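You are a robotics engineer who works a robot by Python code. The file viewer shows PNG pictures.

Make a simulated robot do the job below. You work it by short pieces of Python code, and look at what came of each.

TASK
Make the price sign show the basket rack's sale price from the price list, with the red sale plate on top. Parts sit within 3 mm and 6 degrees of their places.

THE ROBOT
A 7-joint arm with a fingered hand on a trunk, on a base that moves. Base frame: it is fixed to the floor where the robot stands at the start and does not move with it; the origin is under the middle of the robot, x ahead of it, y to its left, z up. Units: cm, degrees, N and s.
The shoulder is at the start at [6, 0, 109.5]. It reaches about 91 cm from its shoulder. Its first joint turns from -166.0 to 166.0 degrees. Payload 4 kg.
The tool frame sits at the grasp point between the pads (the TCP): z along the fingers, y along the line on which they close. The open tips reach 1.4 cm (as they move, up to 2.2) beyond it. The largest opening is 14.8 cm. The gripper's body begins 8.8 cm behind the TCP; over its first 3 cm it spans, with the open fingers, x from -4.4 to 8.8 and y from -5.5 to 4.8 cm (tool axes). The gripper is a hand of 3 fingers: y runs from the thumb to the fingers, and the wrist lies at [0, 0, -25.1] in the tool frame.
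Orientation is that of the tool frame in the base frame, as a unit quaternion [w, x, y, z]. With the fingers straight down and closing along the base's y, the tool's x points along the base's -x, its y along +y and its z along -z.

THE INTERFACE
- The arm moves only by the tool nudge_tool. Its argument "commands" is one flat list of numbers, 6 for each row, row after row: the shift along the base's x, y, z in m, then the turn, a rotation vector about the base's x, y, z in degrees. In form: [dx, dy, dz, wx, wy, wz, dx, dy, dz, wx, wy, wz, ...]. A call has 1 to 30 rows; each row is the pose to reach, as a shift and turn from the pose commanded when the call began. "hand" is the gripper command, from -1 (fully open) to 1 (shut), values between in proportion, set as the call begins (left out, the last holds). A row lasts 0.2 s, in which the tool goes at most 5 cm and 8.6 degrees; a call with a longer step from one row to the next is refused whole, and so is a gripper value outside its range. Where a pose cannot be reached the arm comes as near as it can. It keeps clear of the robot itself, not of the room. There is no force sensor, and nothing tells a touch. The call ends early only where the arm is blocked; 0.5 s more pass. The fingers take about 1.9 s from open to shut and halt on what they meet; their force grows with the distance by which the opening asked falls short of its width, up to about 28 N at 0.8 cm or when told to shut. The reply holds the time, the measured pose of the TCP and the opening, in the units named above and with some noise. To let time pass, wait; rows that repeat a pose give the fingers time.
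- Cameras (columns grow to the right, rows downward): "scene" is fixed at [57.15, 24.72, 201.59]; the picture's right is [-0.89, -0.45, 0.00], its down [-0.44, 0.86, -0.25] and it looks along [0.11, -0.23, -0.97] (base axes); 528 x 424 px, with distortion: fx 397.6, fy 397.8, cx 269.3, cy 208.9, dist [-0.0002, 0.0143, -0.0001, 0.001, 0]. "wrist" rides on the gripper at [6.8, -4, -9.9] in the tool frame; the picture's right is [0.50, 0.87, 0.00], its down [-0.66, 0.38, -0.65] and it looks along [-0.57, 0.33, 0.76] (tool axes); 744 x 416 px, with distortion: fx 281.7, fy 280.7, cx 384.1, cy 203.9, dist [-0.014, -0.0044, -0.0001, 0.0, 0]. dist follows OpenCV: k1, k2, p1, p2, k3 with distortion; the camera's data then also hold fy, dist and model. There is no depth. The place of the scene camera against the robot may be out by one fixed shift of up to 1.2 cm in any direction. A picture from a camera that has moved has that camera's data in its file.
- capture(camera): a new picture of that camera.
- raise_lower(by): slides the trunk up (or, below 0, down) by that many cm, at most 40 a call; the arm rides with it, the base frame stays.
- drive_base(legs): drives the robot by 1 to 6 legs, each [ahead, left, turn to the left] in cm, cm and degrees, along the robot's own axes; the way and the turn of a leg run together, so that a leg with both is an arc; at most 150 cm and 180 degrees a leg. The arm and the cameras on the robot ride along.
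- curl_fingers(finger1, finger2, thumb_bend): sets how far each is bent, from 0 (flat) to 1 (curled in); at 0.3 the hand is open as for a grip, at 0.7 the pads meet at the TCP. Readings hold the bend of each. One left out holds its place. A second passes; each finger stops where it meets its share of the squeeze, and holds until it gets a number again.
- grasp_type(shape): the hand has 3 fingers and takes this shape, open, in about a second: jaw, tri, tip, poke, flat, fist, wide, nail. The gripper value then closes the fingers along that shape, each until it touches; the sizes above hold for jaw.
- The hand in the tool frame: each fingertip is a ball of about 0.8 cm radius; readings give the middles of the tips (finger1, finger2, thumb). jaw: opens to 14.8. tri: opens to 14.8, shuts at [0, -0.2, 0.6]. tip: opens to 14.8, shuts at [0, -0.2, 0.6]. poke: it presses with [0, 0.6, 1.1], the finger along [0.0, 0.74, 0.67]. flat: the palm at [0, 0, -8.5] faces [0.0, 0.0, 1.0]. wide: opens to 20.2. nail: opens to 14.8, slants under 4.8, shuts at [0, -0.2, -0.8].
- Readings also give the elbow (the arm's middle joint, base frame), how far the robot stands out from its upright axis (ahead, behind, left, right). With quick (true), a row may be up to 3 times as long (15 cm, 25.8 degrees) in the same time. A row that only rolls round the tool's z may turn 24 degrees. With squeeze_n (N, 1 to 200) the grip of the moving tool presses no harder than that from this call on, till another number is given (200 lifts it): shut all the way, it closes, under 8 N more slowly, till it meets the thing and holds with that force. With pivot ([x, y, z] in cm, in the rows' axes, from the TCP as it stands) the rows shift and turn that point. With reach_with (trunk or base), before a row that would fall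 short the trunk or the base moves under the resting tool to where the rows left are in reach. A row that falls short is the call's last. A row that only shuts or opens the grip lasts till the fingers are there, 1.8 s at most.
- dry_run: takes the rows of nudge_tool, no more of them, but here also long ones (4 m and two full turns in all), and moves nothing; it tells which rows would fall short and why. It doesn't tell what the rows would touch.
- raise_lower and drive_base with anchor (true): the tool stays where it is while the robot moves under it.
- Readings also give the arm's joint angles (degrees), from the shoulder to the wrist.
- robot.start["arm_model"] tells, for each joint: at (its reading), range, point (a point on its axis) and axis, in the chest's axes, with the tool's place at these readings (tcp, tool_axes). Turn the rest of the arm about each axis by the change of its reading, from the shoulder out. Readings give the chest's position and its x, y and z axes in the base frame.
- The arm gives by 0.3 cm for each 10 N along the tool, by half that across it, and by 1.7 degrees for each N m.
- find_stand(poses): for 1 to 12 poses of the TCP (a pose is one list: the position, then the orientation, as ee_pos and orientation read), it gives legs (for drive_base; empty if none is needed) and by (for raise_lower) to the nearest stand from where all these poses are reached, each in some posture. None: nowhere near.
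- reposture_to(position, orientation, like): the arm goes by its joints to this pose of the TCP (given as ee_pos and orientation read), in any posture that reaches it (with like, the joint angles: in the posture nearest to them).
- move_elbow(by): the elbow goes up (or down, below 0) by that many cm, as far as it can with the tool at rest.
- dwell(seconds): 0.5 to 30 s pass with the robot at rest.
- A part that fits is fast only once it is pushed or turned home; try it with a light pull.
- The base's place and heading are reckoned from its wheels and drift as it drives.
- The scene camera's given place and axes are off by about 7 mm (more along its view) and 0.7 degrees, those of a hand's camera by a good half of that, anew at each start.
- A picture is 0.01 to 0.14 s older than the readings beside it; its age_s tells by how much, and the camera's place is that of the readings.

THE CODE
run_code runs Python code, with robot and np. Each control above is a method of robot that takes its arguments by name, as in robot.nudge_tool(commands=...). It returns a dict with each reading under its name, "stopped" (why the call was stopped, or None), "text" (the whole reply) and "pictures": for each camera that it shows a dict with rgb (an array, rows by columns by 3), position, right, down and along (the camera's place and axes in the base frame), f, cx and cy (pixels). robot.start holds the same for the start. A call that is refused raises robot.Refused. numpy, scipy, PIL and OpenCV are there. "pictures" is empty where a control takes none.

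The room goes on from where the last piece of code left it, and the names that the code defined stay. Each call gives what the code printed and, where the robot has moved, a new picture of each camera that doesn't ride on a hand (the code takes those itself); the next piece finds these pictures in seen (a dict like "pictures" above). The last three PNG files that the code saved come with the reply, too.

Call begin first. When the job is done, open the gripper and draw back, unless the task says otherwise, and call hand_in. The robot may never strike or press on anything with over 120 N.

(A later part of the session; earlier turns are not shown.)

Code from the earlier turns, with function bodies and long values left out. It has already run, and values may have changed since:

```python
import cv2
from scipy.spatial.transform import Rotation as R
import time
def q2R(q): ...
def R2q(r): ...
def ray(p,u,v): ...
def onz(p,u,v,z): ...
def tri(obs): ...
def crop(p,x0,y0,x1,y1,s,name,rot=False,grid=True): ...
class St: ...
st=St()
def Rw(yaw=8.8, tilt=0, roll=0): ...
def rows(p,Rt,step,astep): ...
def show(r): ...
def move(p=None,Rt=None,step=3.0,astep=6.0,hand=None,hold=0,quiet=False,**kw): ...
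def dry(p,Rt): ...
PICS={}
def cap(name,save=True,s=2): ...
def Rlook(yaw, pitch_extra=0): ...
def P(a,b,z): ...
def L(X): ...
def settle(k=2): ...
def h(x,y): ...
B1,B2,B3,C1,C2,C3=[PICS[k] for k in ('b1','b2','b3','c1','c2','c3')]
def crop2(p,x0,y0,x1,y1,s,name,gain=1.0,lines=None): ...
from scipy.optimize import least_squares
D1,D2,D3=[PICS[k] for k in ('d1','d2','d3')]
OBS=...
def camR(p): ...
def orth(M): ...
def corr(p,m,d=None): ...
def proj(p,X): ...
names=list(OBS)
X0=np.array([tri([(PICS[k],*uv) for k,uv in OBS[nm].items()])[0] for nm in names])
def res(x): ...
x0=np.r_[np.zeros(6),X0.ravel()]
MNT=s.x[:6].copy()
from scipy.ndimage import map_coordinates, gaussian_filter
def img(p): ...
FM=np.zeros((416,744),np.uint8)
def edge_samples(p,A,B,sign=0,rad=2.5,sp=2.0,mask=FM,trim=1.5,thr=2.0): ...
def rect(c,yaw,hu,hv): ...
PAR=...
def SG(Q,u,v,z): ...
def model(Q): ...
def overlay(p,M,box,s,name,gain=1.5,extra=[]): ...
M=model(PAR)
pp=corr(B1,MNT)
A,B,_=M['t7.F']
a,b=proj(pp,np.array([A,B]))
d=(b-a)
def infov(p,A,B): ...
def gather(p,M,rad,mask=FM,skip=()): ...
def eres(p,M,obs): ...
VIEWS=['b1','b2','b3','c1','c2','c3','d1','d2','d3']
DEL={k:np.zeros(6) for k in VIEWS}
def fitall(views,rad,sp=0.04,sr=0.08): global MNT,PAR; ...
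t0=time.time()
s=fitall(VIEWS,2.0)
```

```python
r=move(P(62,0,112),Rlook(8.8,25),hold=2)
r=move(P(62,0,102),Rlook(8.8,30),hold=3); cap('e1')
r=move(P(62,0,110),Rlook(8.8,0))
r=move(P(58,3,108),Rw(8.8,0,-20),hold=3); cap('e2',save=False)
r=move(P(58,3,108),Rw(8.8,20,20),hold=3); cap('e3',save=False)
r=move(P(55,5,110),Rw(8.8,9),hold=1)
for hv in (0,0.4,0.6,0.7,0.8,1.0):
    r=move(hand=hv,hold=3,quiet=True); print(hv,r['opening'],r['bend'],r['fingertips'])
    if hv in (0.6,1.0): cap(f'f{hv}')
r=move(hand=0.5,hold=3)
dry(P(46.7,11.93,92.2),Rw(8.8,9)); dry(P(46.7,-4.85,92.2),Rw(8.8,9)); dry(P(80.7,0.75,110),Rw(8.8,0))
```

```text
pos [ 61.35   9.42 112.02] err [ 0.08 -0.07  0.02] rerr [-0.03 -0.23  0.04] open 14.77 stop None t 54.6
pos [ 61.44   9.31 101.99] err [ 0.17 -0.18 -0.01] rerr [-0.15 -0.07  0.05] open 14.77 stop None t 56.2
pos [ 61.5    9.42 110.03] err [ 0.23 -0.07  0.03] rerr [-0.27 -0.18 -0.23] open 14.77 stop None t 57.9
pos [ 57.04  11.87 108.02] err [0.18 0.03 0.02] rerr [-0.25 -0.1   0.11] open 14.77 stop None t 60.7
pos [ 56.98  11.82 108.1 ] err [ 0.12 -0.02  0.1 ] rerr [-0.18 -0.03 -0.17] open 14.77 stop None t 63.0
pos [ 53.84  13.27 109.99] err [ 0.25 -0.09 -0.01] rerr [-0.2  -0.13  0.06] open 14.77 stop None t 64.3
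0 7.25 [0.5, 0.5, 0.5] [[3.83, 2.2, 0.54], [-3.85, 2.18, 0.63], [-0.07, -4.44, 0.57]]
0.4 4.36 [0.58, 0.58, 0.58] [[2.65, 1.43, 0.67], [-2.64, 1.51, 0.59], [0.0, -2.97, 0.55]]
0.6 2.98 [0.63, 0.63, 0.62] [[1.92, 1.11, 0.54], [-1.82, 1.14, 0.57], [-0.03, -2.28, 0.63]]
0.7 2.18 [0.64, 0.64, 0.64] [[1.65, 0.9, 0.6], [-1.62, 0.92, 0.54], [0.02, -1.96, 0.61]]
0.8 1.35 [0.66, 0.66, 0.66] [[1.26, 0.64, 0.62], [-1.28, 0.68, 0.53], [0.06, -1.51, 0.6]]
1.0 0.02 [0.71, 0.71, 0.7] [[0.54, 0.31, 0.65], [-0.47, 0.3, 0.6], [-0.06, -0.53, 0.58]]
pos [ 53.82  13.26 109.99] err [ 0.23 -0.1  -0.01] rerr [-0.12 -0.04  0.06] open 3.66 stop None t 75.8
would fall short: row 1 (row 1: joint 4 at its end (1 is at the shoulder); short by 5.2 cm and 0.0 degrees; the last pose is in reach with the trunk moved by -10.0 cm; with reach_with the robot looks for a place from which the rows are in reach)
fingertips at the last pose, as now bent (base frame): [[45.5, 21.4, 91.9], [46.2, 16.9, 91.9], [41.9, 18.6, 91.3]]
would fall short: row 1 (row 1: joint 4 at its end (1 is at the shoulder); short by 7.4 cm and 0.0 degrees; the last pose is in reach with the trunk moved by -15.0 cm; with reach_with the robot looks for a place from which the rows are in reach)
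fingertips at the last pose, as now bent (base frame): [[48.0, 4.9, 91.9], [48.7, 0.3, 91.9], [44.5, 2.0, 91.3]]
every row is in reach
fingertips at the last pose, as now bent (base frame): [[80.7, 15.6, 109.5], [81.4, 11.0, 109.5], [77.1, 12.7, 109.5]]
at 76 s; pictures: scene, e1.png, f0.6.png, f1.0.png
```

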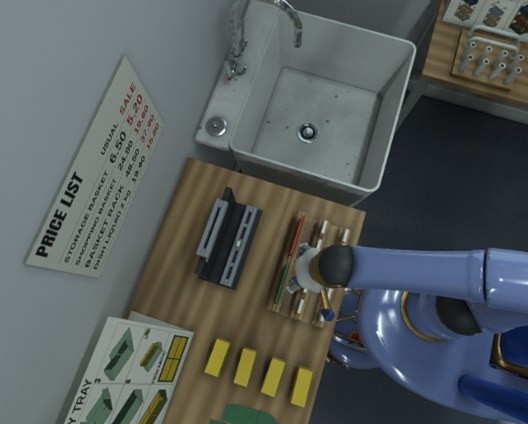

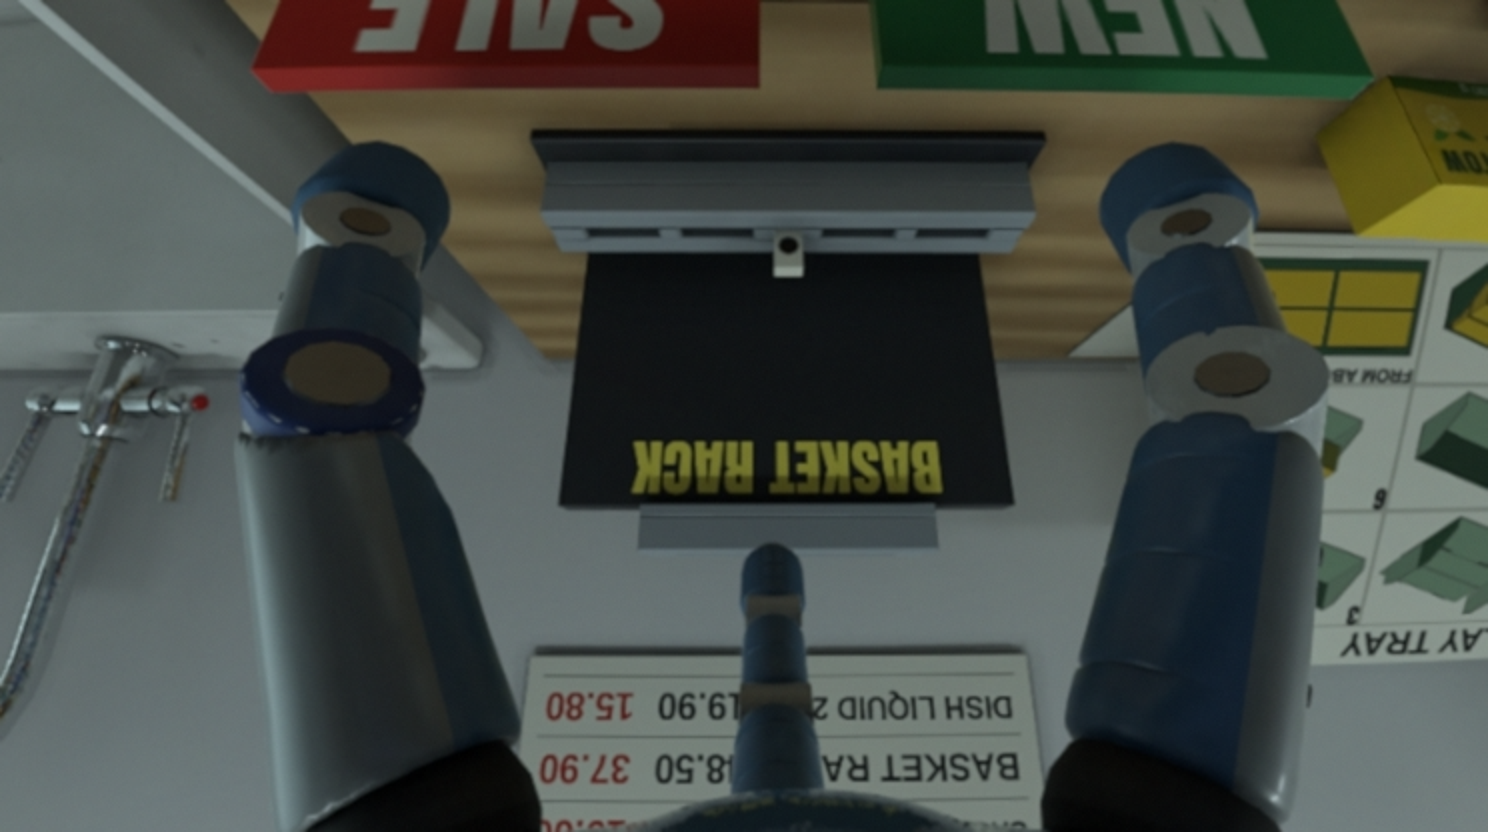

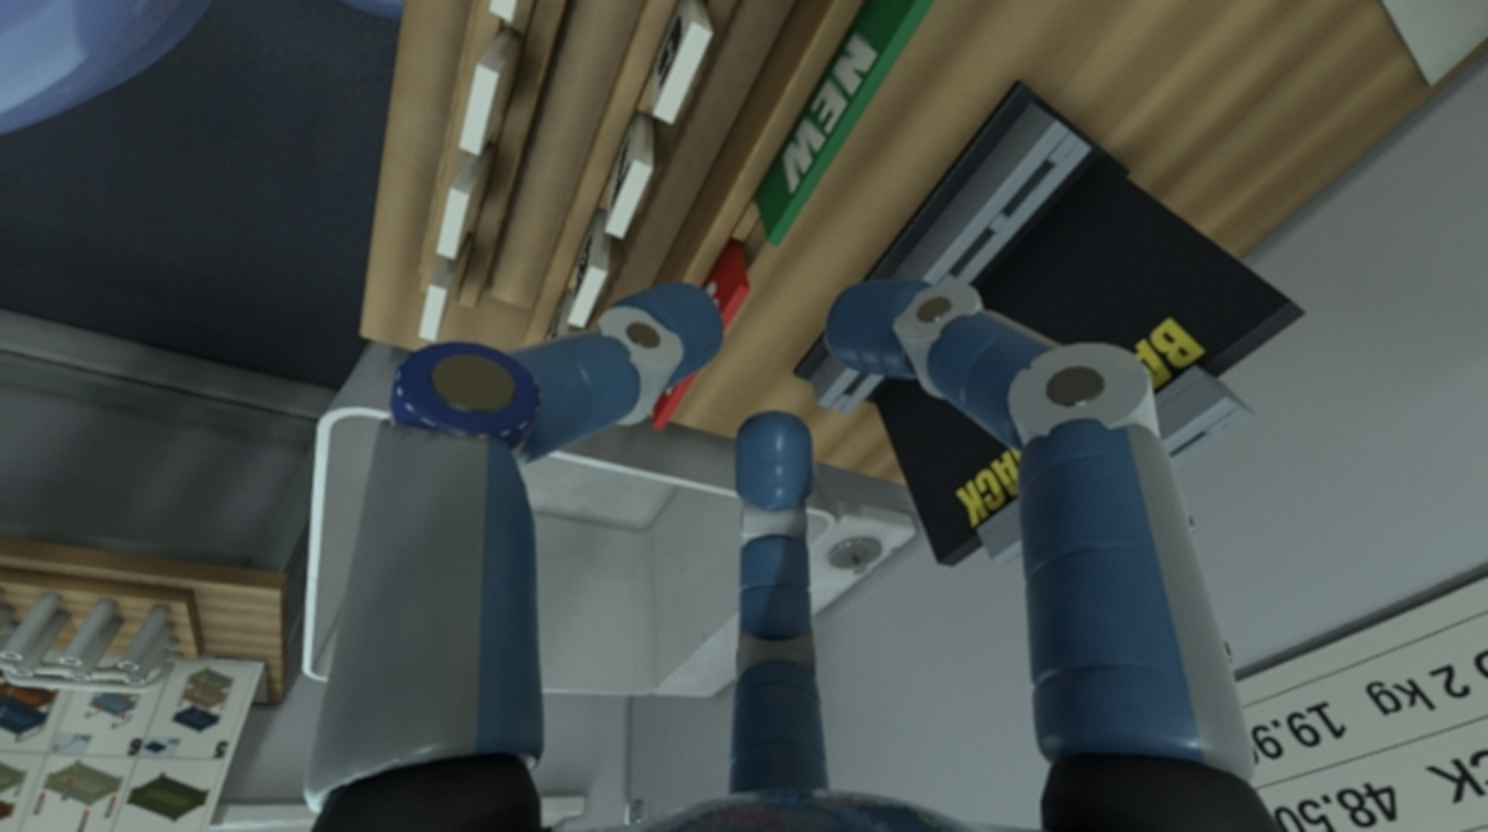

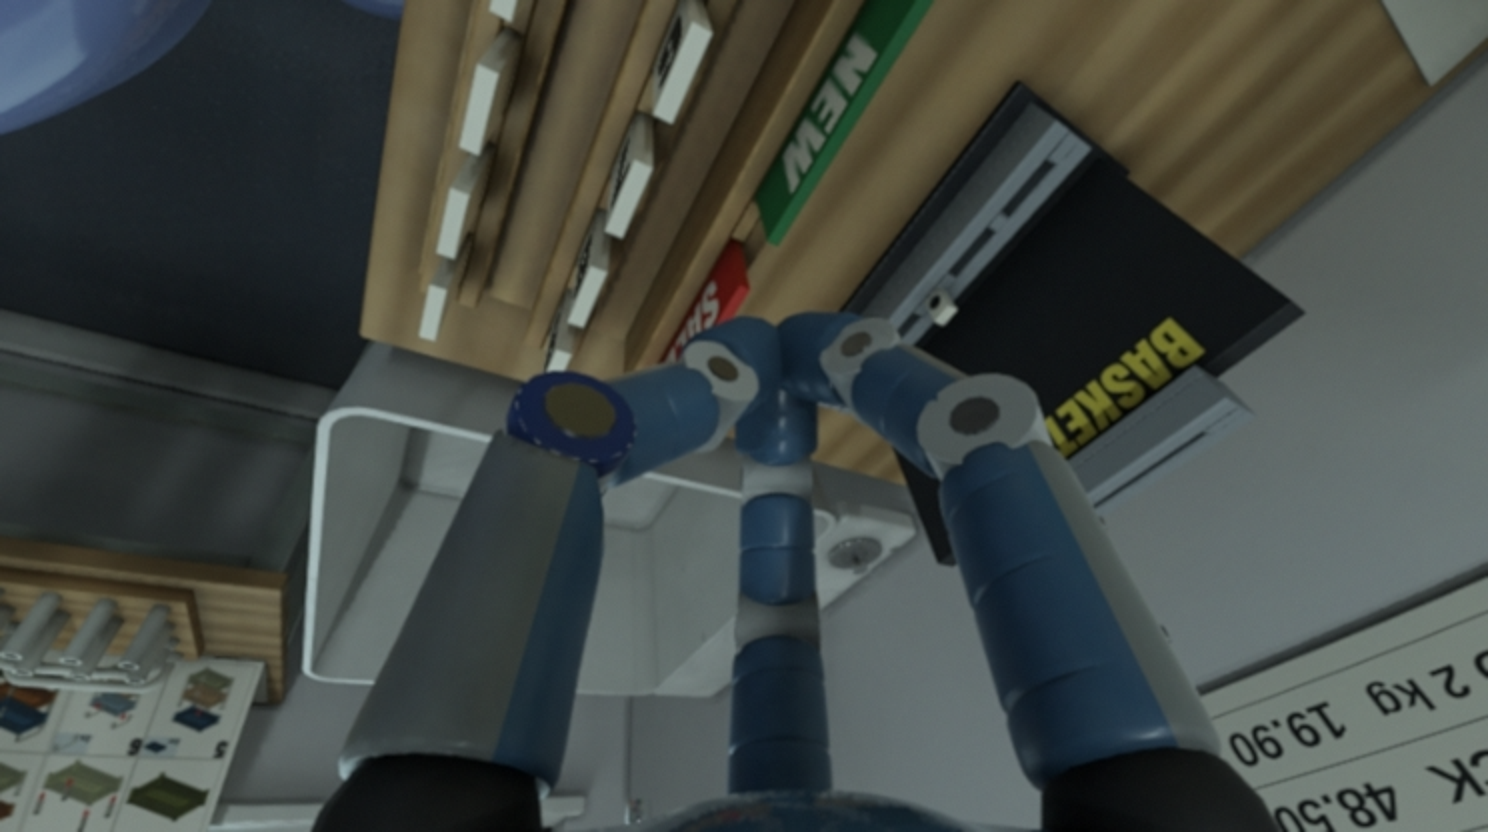

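```python
for k in ('e1','e2','e3'): DEL[k]=np.zeros(6)
VIEWS=list(DEL)
s=fitall(VIEWS,3.5); s=fitall(VIEWS,2.0)
print({k:round(float(v),2) for k,v in PAR.items()})
for k in VIEWS: print(k,DEL[k])
M=model(PAR)
overlay(corr(PICS['e1'],MNT,DEL['e1']),M,(240,40,560,300),5,'z1.png'); overlay(corr(PICS['e3'],MNT,DEL['e3']),M,(0,0,744,416),2,'z2.png')
crop2(PICS['f0.6'],180,120,600,416,4,'z3.png',1.4)
```

```text
n 4624 med abs px 0.17133004005375244 mnt [-0.22 -0.24 -0.16 -0.42  0.45  0.17]
n 4543 med abs px 0.17052832729724235 mnt [-0.22 -0.24 -0.15 -0.41  0.44  0.18]
{'sa': 74.28, 'sb': 0.76, 'syaw': 8.81, 'rz': 88.7, 'rhu': 1.64, 'rhv': 12.03, 'c1': 3.61, 'c2': 8.41, 'shu': 0.45, 'shv': 1.85, 'sz': 88.7, 'dz': 91.03, 'dhu': 0.44, 'dhv': 0.73, 'hu': 6.01, 'hz': 104.08, 'hhu': 1.52, 'hhv': 7.49, 'thu': 0.34, 'thv': 5.58, 'tz': 104.12, 'pu': 6.06, 'pz': 101.72, 'phu': 0.76, 'phv': 12.0, 'tw': 1.81, 'tt': 0.41, 'z1': 92.83, 'z2': 94.82, 'z3': 95.61, 'ryaw': 8.79, 'pw': 5.5, 'pt': 0.3, 'a0': 46.33, 'b0': 11.94, 'a1': 46.33, 'b1': 6.34, 'a2': 46.33, 'b2': 0.75, 'a3': 46.33, 'b3': -4.83, 'a4': 46.33, 'b4': -10.43, 'a5': 52.81, 'b5': 11.94, 'a6': 52.81, 'b6': 6.35, 'a7': 52.81, 'b7': 0.76, 'a8': 52.81, 'b8': -4.84, 'a9': 52.81, 'b9': -10.42, 'aR': 59.3, 'bR': -6.04, 'aG': 59.3, 'bG': 7.55}
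b1 [ 0.01  0.   -0.01  0.04  0.05 -0.04]
b2 [ 0.02  0.02  0.09 -0.13  0.04  0.07]
b3 [-0.01  0.05  0.01  0.07  0.    0.02]
c1 [ 0.03 -0.07 -0.05 -0.15 -0.05 -0.05]
c2 [ 0.01  0.02 -0.06  0.04  0.08  0.01]
c3 [ 0.   -0.02 -0.04  0.01 -0.02  0.09]
d1 [ 0.03  0.03  0.06  0.09 -0.03 -0.01]
d2 [ 0.    0.01 -0.02  0.04 -0.02  0.04]
d3 [-0.03  0.02 -0.04  0.05 -0.05 -0.03]
e1 [-0.02 -0.04 -0.   -0.03 -0.   -0.1 ]
e2 [ 0.03 -0.04 -0.03 -0.    0.01  0.02]
e3 [-0.06  0.02  0.09  0.01 -0.   -0.04]
at 76 s; pictures: z1.png, z2.png, z3.png
```

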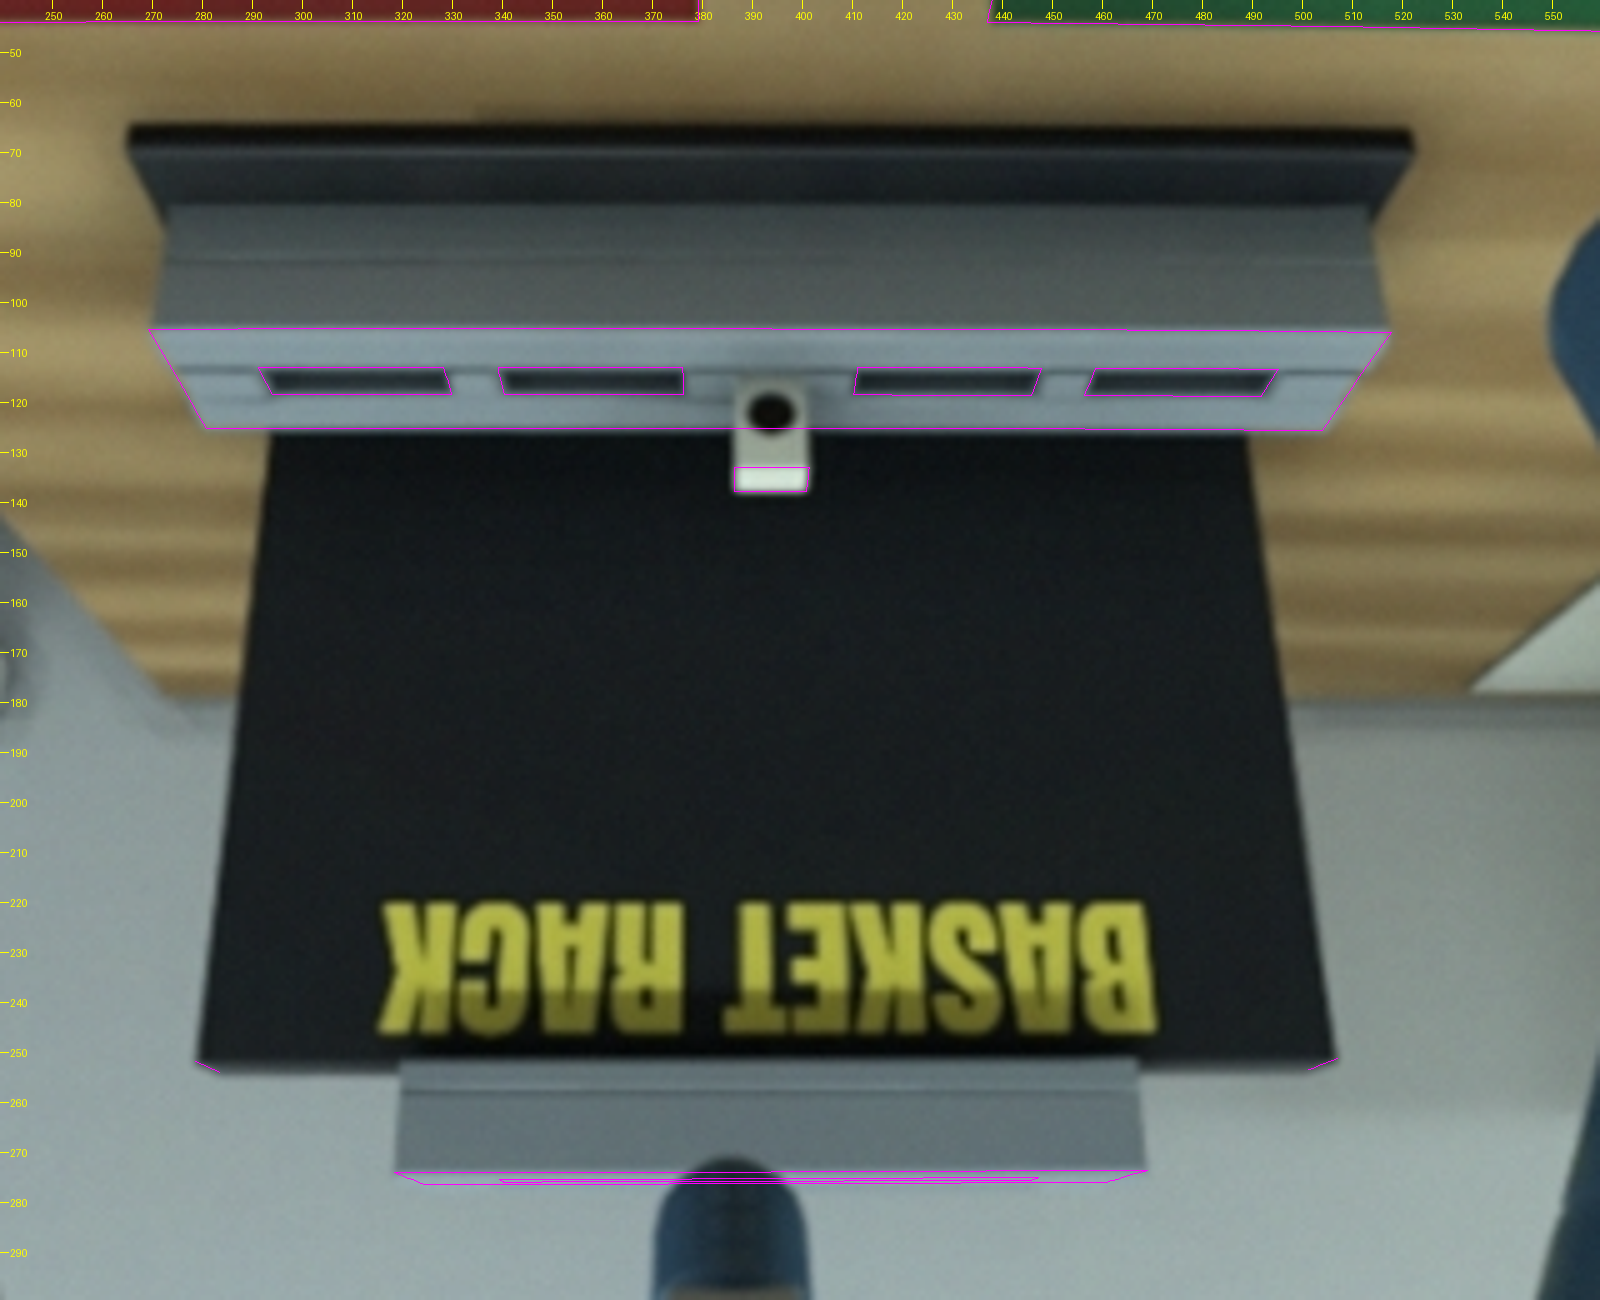

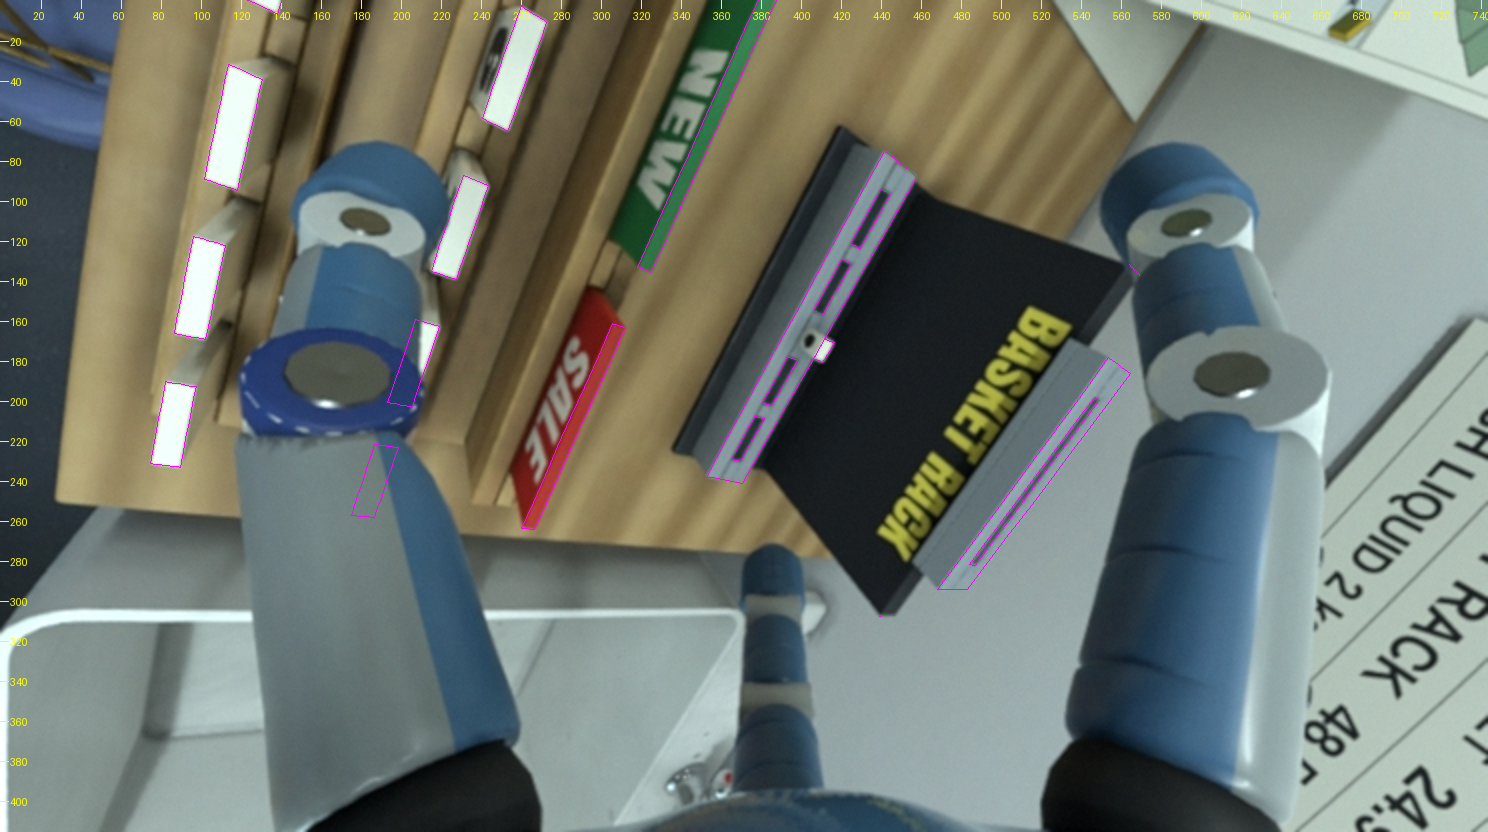

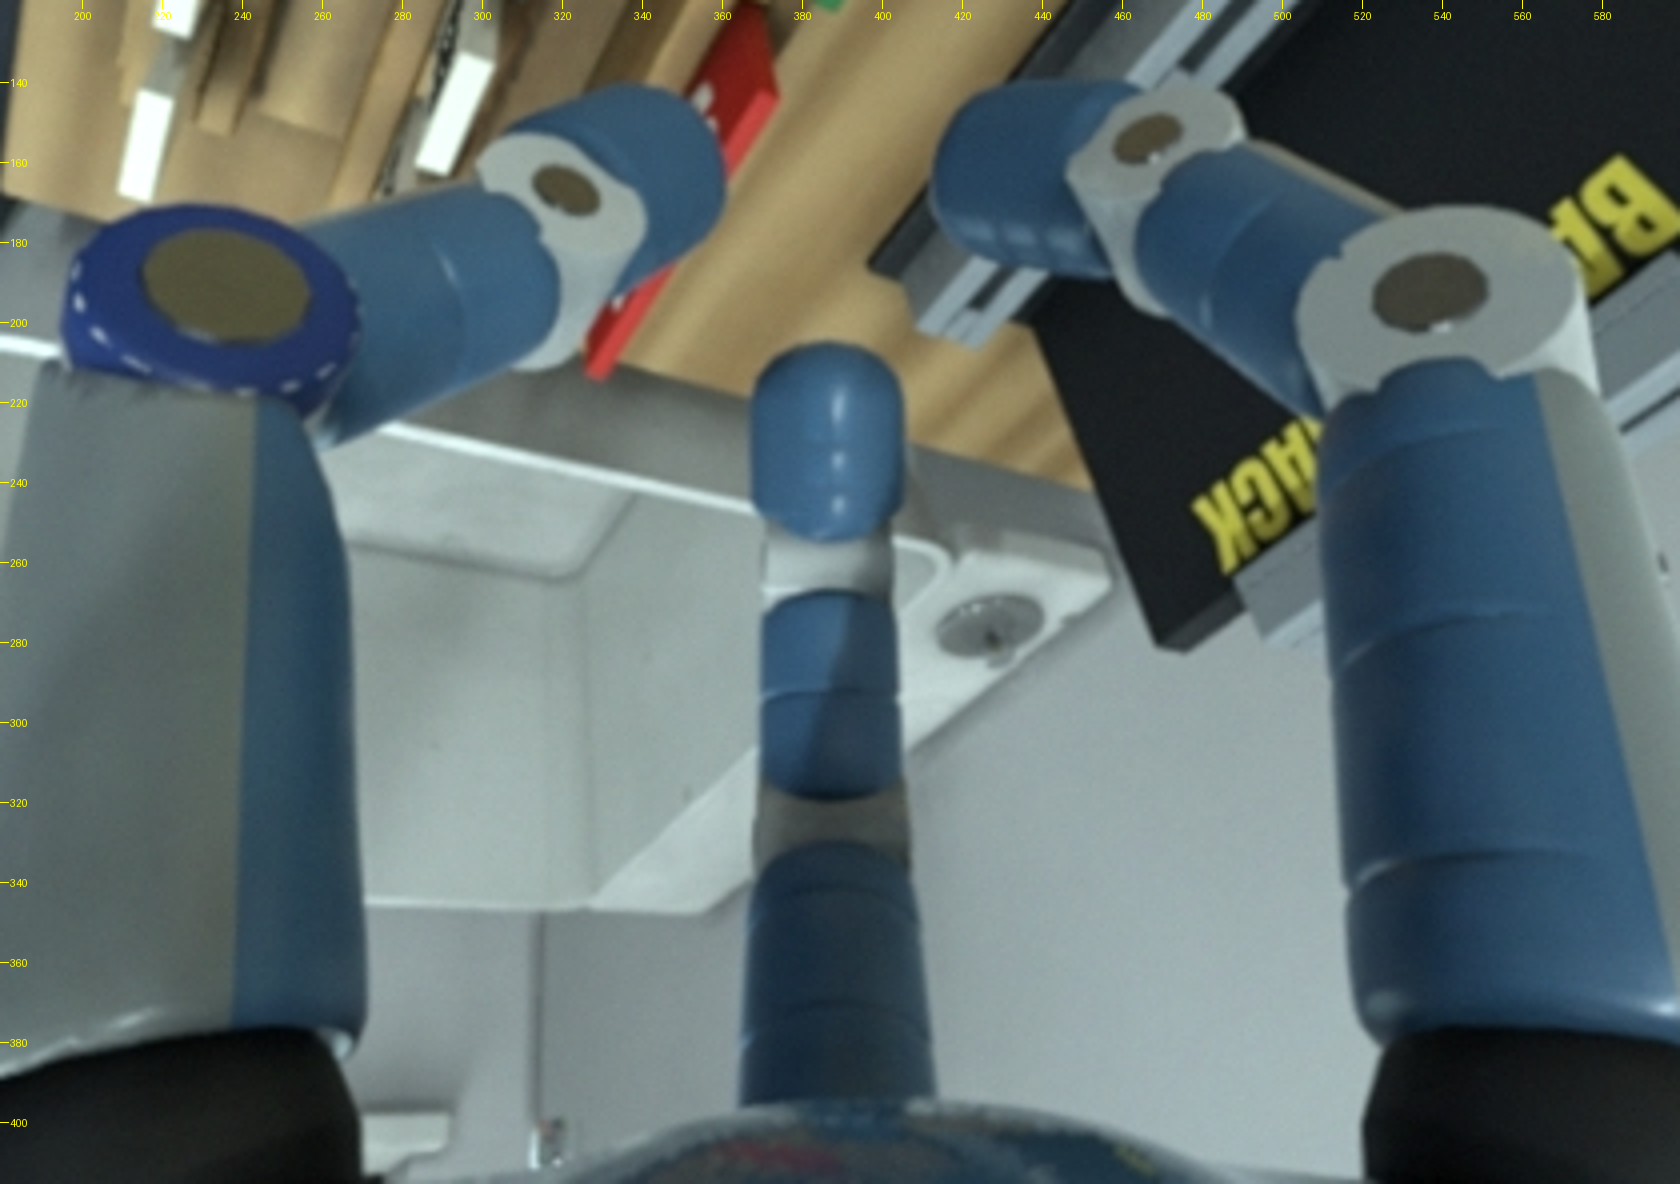

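```python
r=move(P(56,5,106),Rw(8.8,9))
r=robot.raise_lower(by=-19,anchor=True); print(r['text']); st.last=r
show(r)
for a,b,z in [(46.7,11.93,92),(46.7,-4.85,92),(53.2,0.75,94),(53.2,-10.4,94),(74.7,-7.7,93),(74.7,9.2,93),(74.7,-7.7,99),(46.7,11.9,102)]:
    print(a,b,z,end=' '); dry(P(a,b,z),Rw(8.8,9))
```

```text
pos [ 54.76  13.47 106.07] err [ 0.18 -0.04  0.07] rerr [-0.12 -0.04  0.06] open 3.66 stop None t 76.8
clock: 80.0
ee_pos: [54.76, 13.45, 106.12]
orientation: [0.052, 0.648, 0.757, 0.059]
opening: 3.66
shape: jaw
bend: [0.6, 0.6, 0.6]
fingertips: [[2.31, 1.33, 0.57], [-2.3, 1.3, 0.67], [-0.02, -2.64, 0.53]]
joint angles: [-44.7, -10.9, -33.4, 104.7, -8.0, 75.6, 12.6]
elbow: [20.16, 1.26, 130.45]
trunk travel left (down, up): [-40.0, 19.0]
robot x, y, heading: [14.55, 4.7, 8.9]
stands out: [44.4, 29.8, 32.2, 29.9]
chest position: [14.78, 4.5, 96.75]
chest axes: [[0.9883, 0.1528, 0.0], [-0.1528, 0.9883, -0.0001], [0.0, 0.0001, 1.0]]
pos [ 54.76  13.45 106.12] err [ 0.18 -0.06  0.12] rerr [-0.12 -0.04  0.06] open 3.66 stop None t 80.0
46.7 11.93 92 every row is in reach
fingertips at the last pose, as now bent (base frame): [[45.5, 21.4, 91.6], [46.2, 16.9, 91.6], [42.0, 18.5, 91.0]]
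46.7 -4.85 92 every row is in reach
fingertips at the last pose, as now bent (base frame): [[48.1, 4.8, 91.6], [48.8, 0.3, 91.6], [44.6, 1.9, 91.0]]
53.2 0.75 94 every row is in reach
fingertips at the last pose, as now bent (base frame): [[53.7, 11.3, 93.6], [54.4, 6.8, 93.6], [50.1, 8.5, 93.0]]
53.2 -10.4 94 every row is in reach
fingertips at the last pose, as now bent (base frame): [[55.4, 0.3, 93.6], [56.1, -4.2, 93.6], [51.8, -2.6, 93.0]]
74.7 -7.7 93 every row is in reach
fingertips at the last pose, as now bent (base frame): [[76.2, 6.3, 92.6], [76.9, 1.7, 92.6], [72.7, 3.4, 92.0]]
74.7 9.2 93 every row is in reach
fingertips at the last pose, as now bent (base frame): [[73.6, 23.0, 92.6], [74.3, 18.4, 92.6], [70.1, 20.1, 92.0]]
74.7 -7.7 99 every row is in reach
fingertips at the last pose, as now bent (base frame): [[76.2, 6.3, 98.6], [76.9, 1.7, 98.6], [72.7, 3.4, 98.0]]
46.7 11.9 102 every row is in reach
fingertips at the last pose, as now bent (base frame): [[45.5, 21.4, 101.6], [46.2, 16.8, 101.6], [42.0, 18.5, 101.0]]
at 80 s; pictures: scene
```

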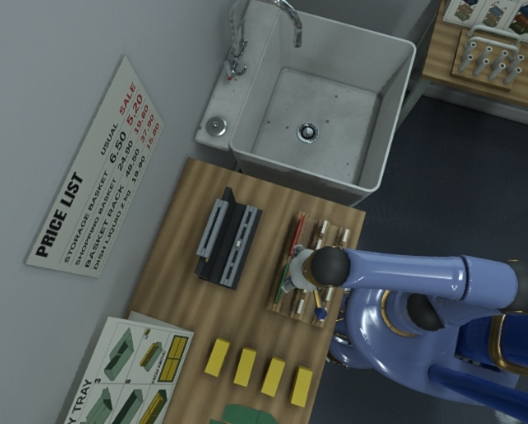

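```python
GP=np.array([0,-0.4,0.6])
def meas(r=None):
    r=r or st.last; return np.array(r['ee_pos']),q2R(r['orientation'])
def gpos(r=None):
    p_,R_=meas(r); return L(p_+R_.apply(GP))
st.off=np.zeros(3); st.roff=R.identity()
def goto(g,Rt,fix=1,step=2.0,astep=5.0,**kw):
    tgt=P(*g)-Rt.apply(GP)
    r=move(tgt+st.off,st.roff*Rt,step=step,astep=astep,hold=1,quiet=True,**kw)
    for i in range(fix):
        if r['stopped']: break
        p_,R_=meas(r); e=tgt-p_; er=Rt*R_.inv()
        if np.linalg.norm(e)<0.04 and er.magnitude()<np.radians(0.2): break
        st.off=st.off+e; st.roff=er*st.roff
        r=move(tgt+st.off,st.roff*Rt,hold=1,quiet=True)
    p_,R_=meas(r)
    print('grip',gpos(r),'want',np.array(g),'rerr',(R_*Rt.inv()).as_rotvec(degrees=True),'off',L(st.off),'open',r['opening'],r['stopped'] or '')
    return r
FM2=np.zeros((416,744),np.uint8)
for poly in ([(690,265),(730,280),(790,320),(790,400),(700,470),(620,500),(600,600),(570,832),(280,832),(320,600),(350,420),(340,350),(420,320),(540,310),(620,270)],
             [(850,265),(1000,255),(1080,310),(1180,330),(1200,420),(1300,832),(980,832),(930,500),(850,440),(770,400),(770,310)],
             [(720,370),(830,370),(840,832),(715,832)]):
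    cv2.fillPoly(FM2,[np.array(poly,np.int32)//2],1)
def localize(p,mask,skip=(),rad=3.0,M=None,verbose=True):
    M=M or model(PAR); d=np.zeros(6)
    for rr in (rad,2.0):
        ob=gather(corr(p,MNT,d),M,rr,mask,skip)
        def f(x):
            e=eres(corr(p,MNT,x),M,ob)/0.5
            return np.r_[np.sign(e)*np.sqrt(np.log1p(e*e)),x[:3]/0.08,x[3:]/0.15]
        d=least_squares(f,d).x
    e=eres(corr(p,MNT,d),M,ob)
    if verbose: print('loc d',L(d[:3]),d[3:],'n',len(e),'med',np.median(np.abs(e)).round(2))
    return corr(p,MNT,d),d
TILT=8
RT=Rw(8.8,TILT)
r=goto((46.33,11.94,98),RT,hand=0.45)
r=goto((46.33,11.94,94.5),RT)
p=cap('g1',save=False); pc,d=localize(p,FM2)
tips=meas()[0]+meas()[1].apply(np.array(r['fingertips'])); print([L(t) for t in tips])
overlay(pc,model(PAR),(0,0,744,416),2,'z1.png',1.3)
```

```text
grip [46.34 12.   98.11] want [46.33 11.94 98.  ] rerr [-0.14  0.18 -0.02] off [-0.18  0.19  0.06] open 3.99 
grip [46.36 12.   94.58] want [46.33 11.94 94.5 ] rerr [ 0.05 -0.13 -0.01] off [-0.25  0.16 -0.06] open 3.99 
loc d [ 0.02 -0.11  0.02] [-0.06 -0.08  0.05] n 98 med 0.21
[array([48.17, 14.55, 94.85]), array([48.12,  9.57, 94.84]), array([43.97, 12.  , 94.25])]
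at 84 s; pictures: scene, z1.png
```

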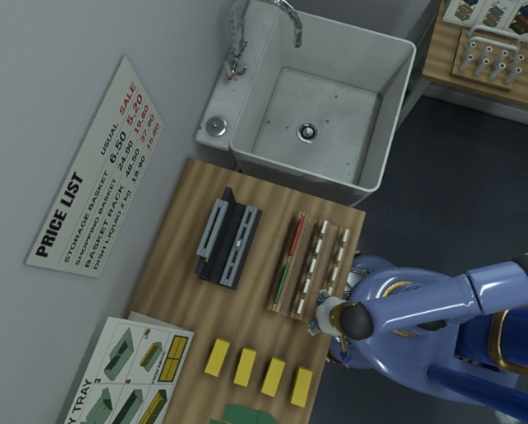

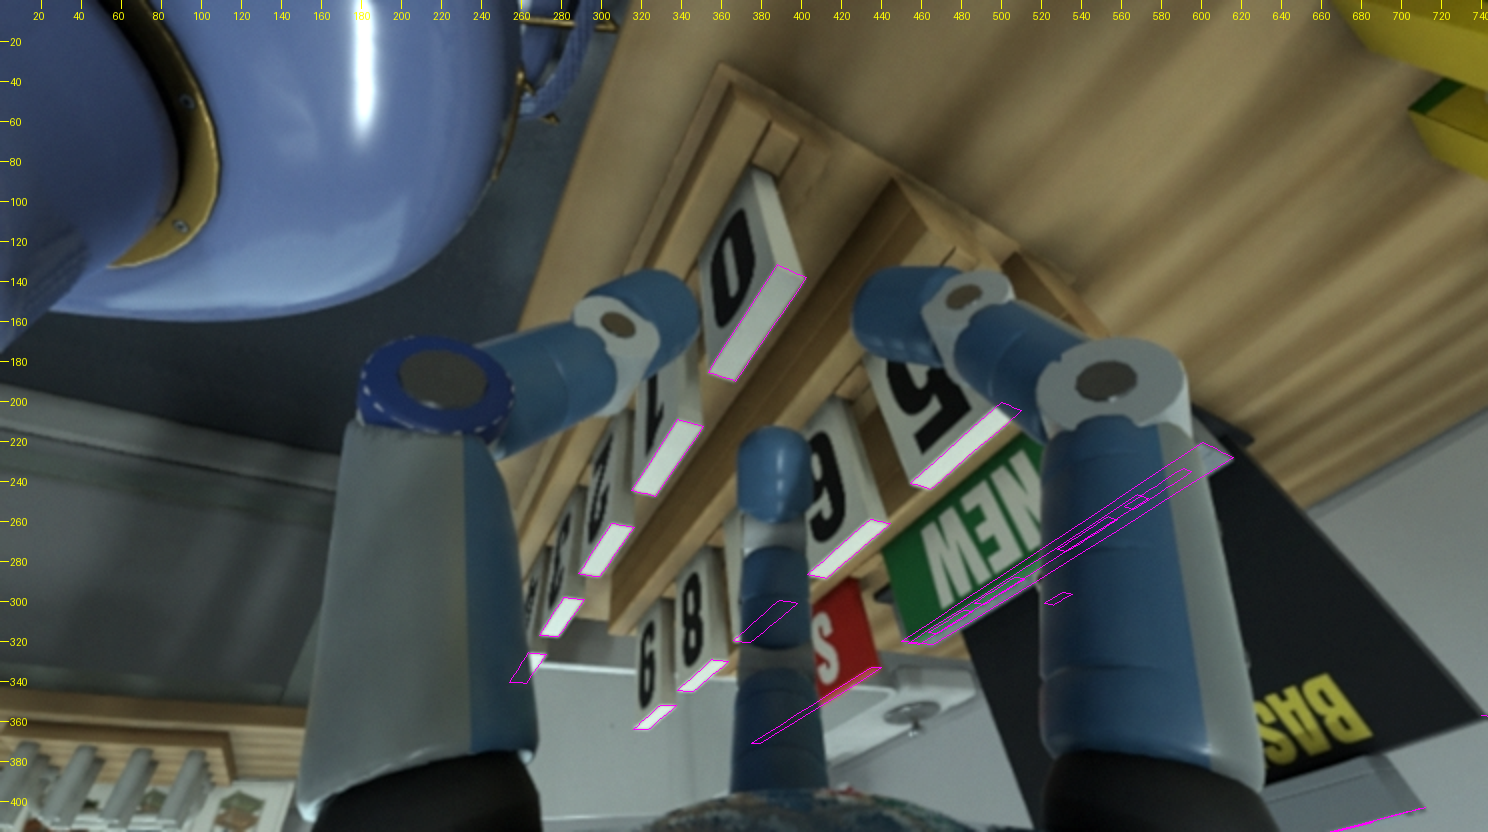

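```python
r=goto((46.33,11.98,91.5),RT,step=1.0)
p=cap('g2',save=False); pc,d=localize(p,FM2)
r=move(hand=0.68,hold=1,quiet=True,squeeze_n=10)
r=move(hand=1.0,hold=4,squeeze_n=10)
print(r['fingertips'],r['bend'],gpos())
p=cap('g3',save=False); pc,d=localize(p,FM2,skip=('t0',))
overlay(pc,model(PAR),(260,60,520,300),6,'z1.png',1.3)
```

```text
grip [46.3  11.91 91.37] want [46.33 11.98 91.5 ] rerr [0.02 0.19 0.06] off [-0.2   0.01 -0.25] open 3.99 
loc d [ 0.02 -0.05 -0.06] [-0.06  0.    0.09] n 121 med 0.25
pos [44.21 18.9  92.  ] err [ 0.14 -0.05  0.1 ] rerr [-0.11  0.02  0.01] open 0.68 stop None t 88.7
[[0.63, 0.41, 0.59], [-0.53, 0.48, 0.49], [0.07, -1.51, 0.62]] [0.7, 0.7, 0.66] [46.27 11.91 91.35]
loc d [ 0.02 -0.04 -0.05] [-0.05  0.01  0.08] n 123 med 0.25
at 89 s; pictures: scene, z1.png
```

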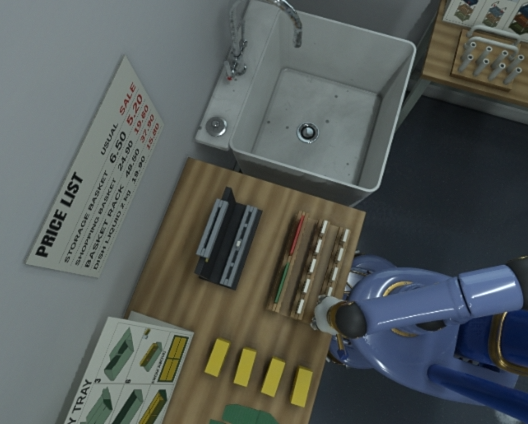

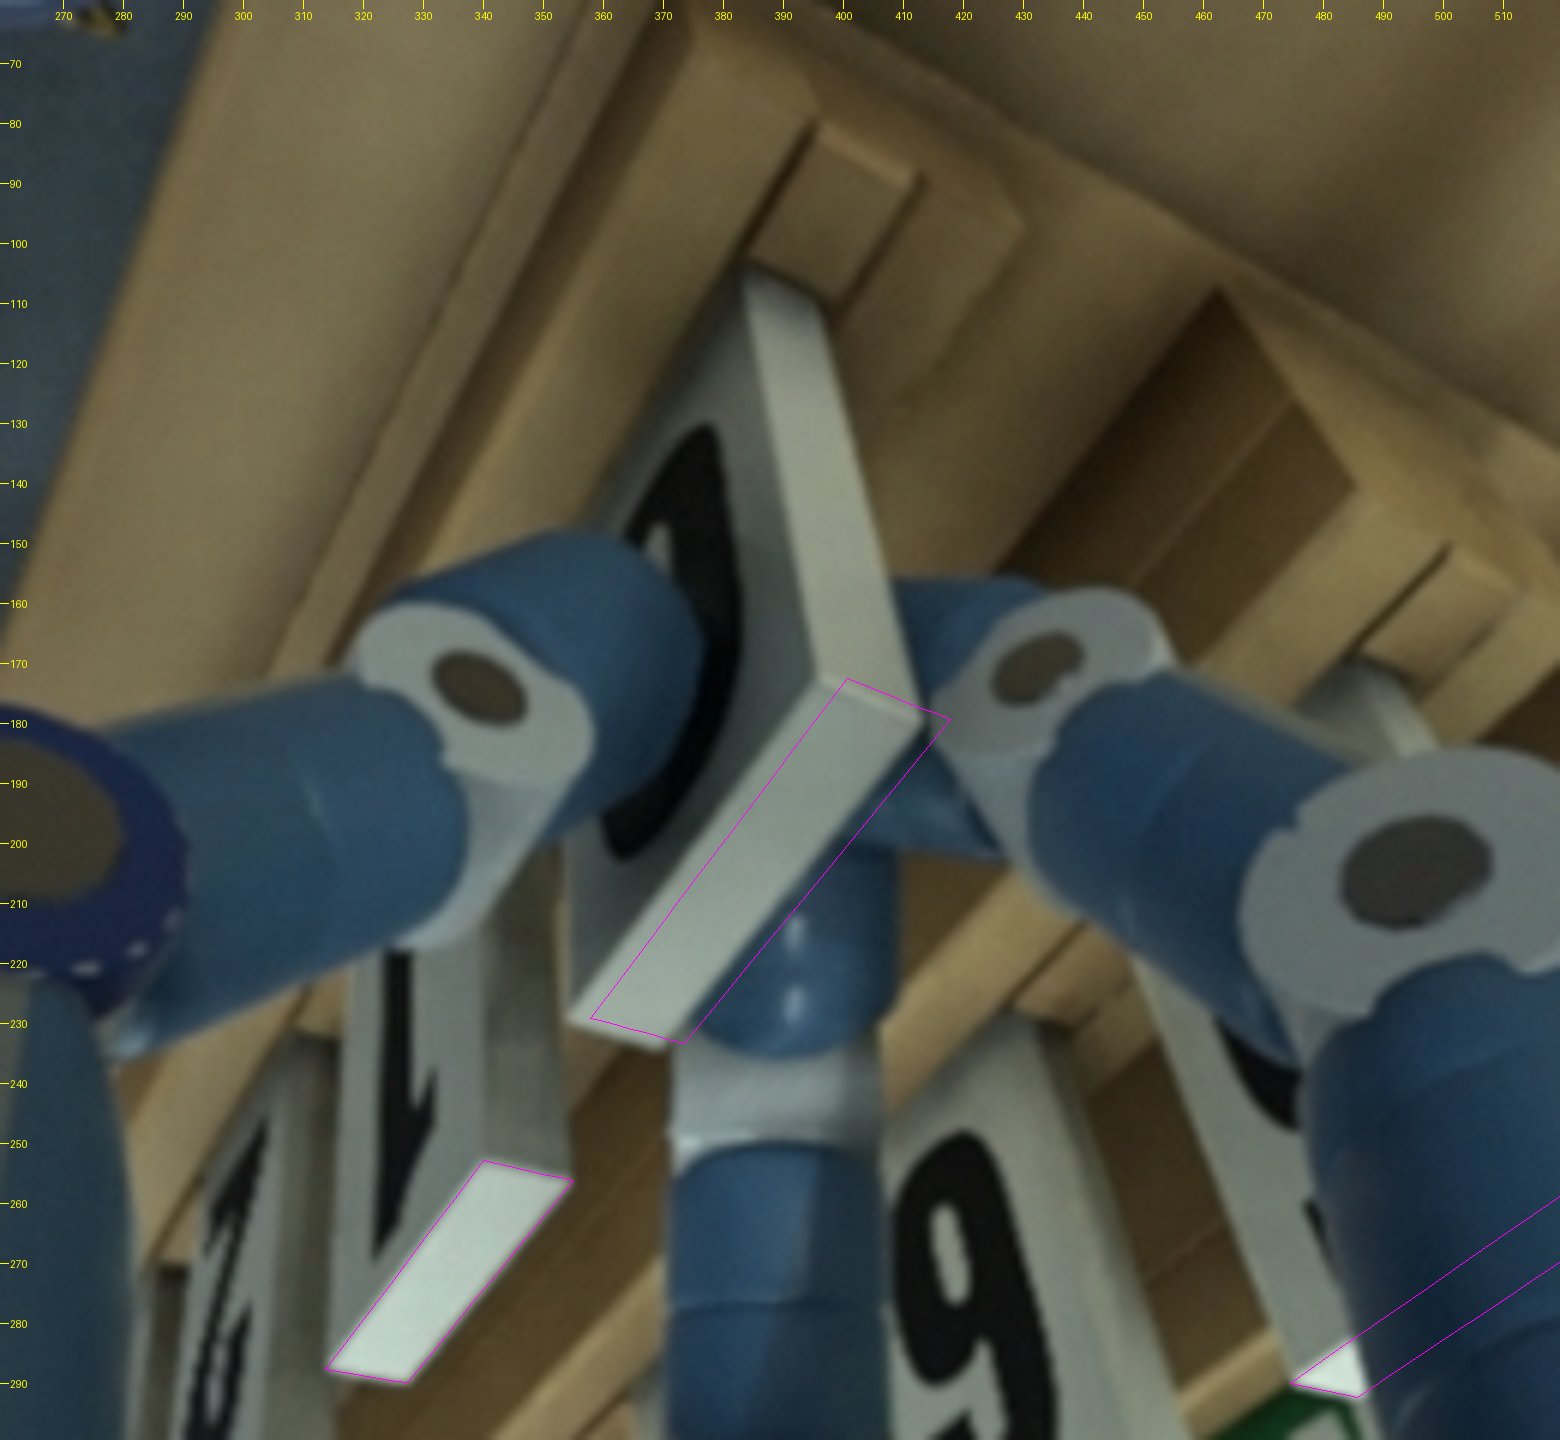

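```python
r=goto((46.38,11.93,93.0),RT,fix=0,step=0.5)
p=cap('g4',save=False)
r=goto((46.38,11.93,96.0),RT,fix=0,step=0.8)
print(r['fingertips'],r['bend'])
p=cap('g5',save=False); pc,d=localize(p,FM2,skip=('t0',))
crop2(PICS['g4'],300,40,480,260,6,'z1.png',1.3)
crop2(p,300,40,480,260,6,'z2.png',1.3)
```

```text
grip [46.31 11.92 92.8 ] want [46.38 11.93 93.  ] rerr [0.02 0.19 0.06] off [-0.2   0.01 -0.25] open 0.68 
grip [46.35 11.95 95.74] want [46.38 11.93 96.  ] rerr [-0.06  0.11  0.06] off [-0.2   0.01 -0.25] open 0.69 
[[0.6, 0.35, 0.49], [-0.53, 0.48, 0.49], [0.07, -1.51, 0.62]] [0.7, 0.7, 0.66]
loc d [ 0.02 -0.03  0.02] [ 0.05 -0.05  0.14] n 101 med 0.2
at 91 s; pictures: scene, z1.png, z2.png
```

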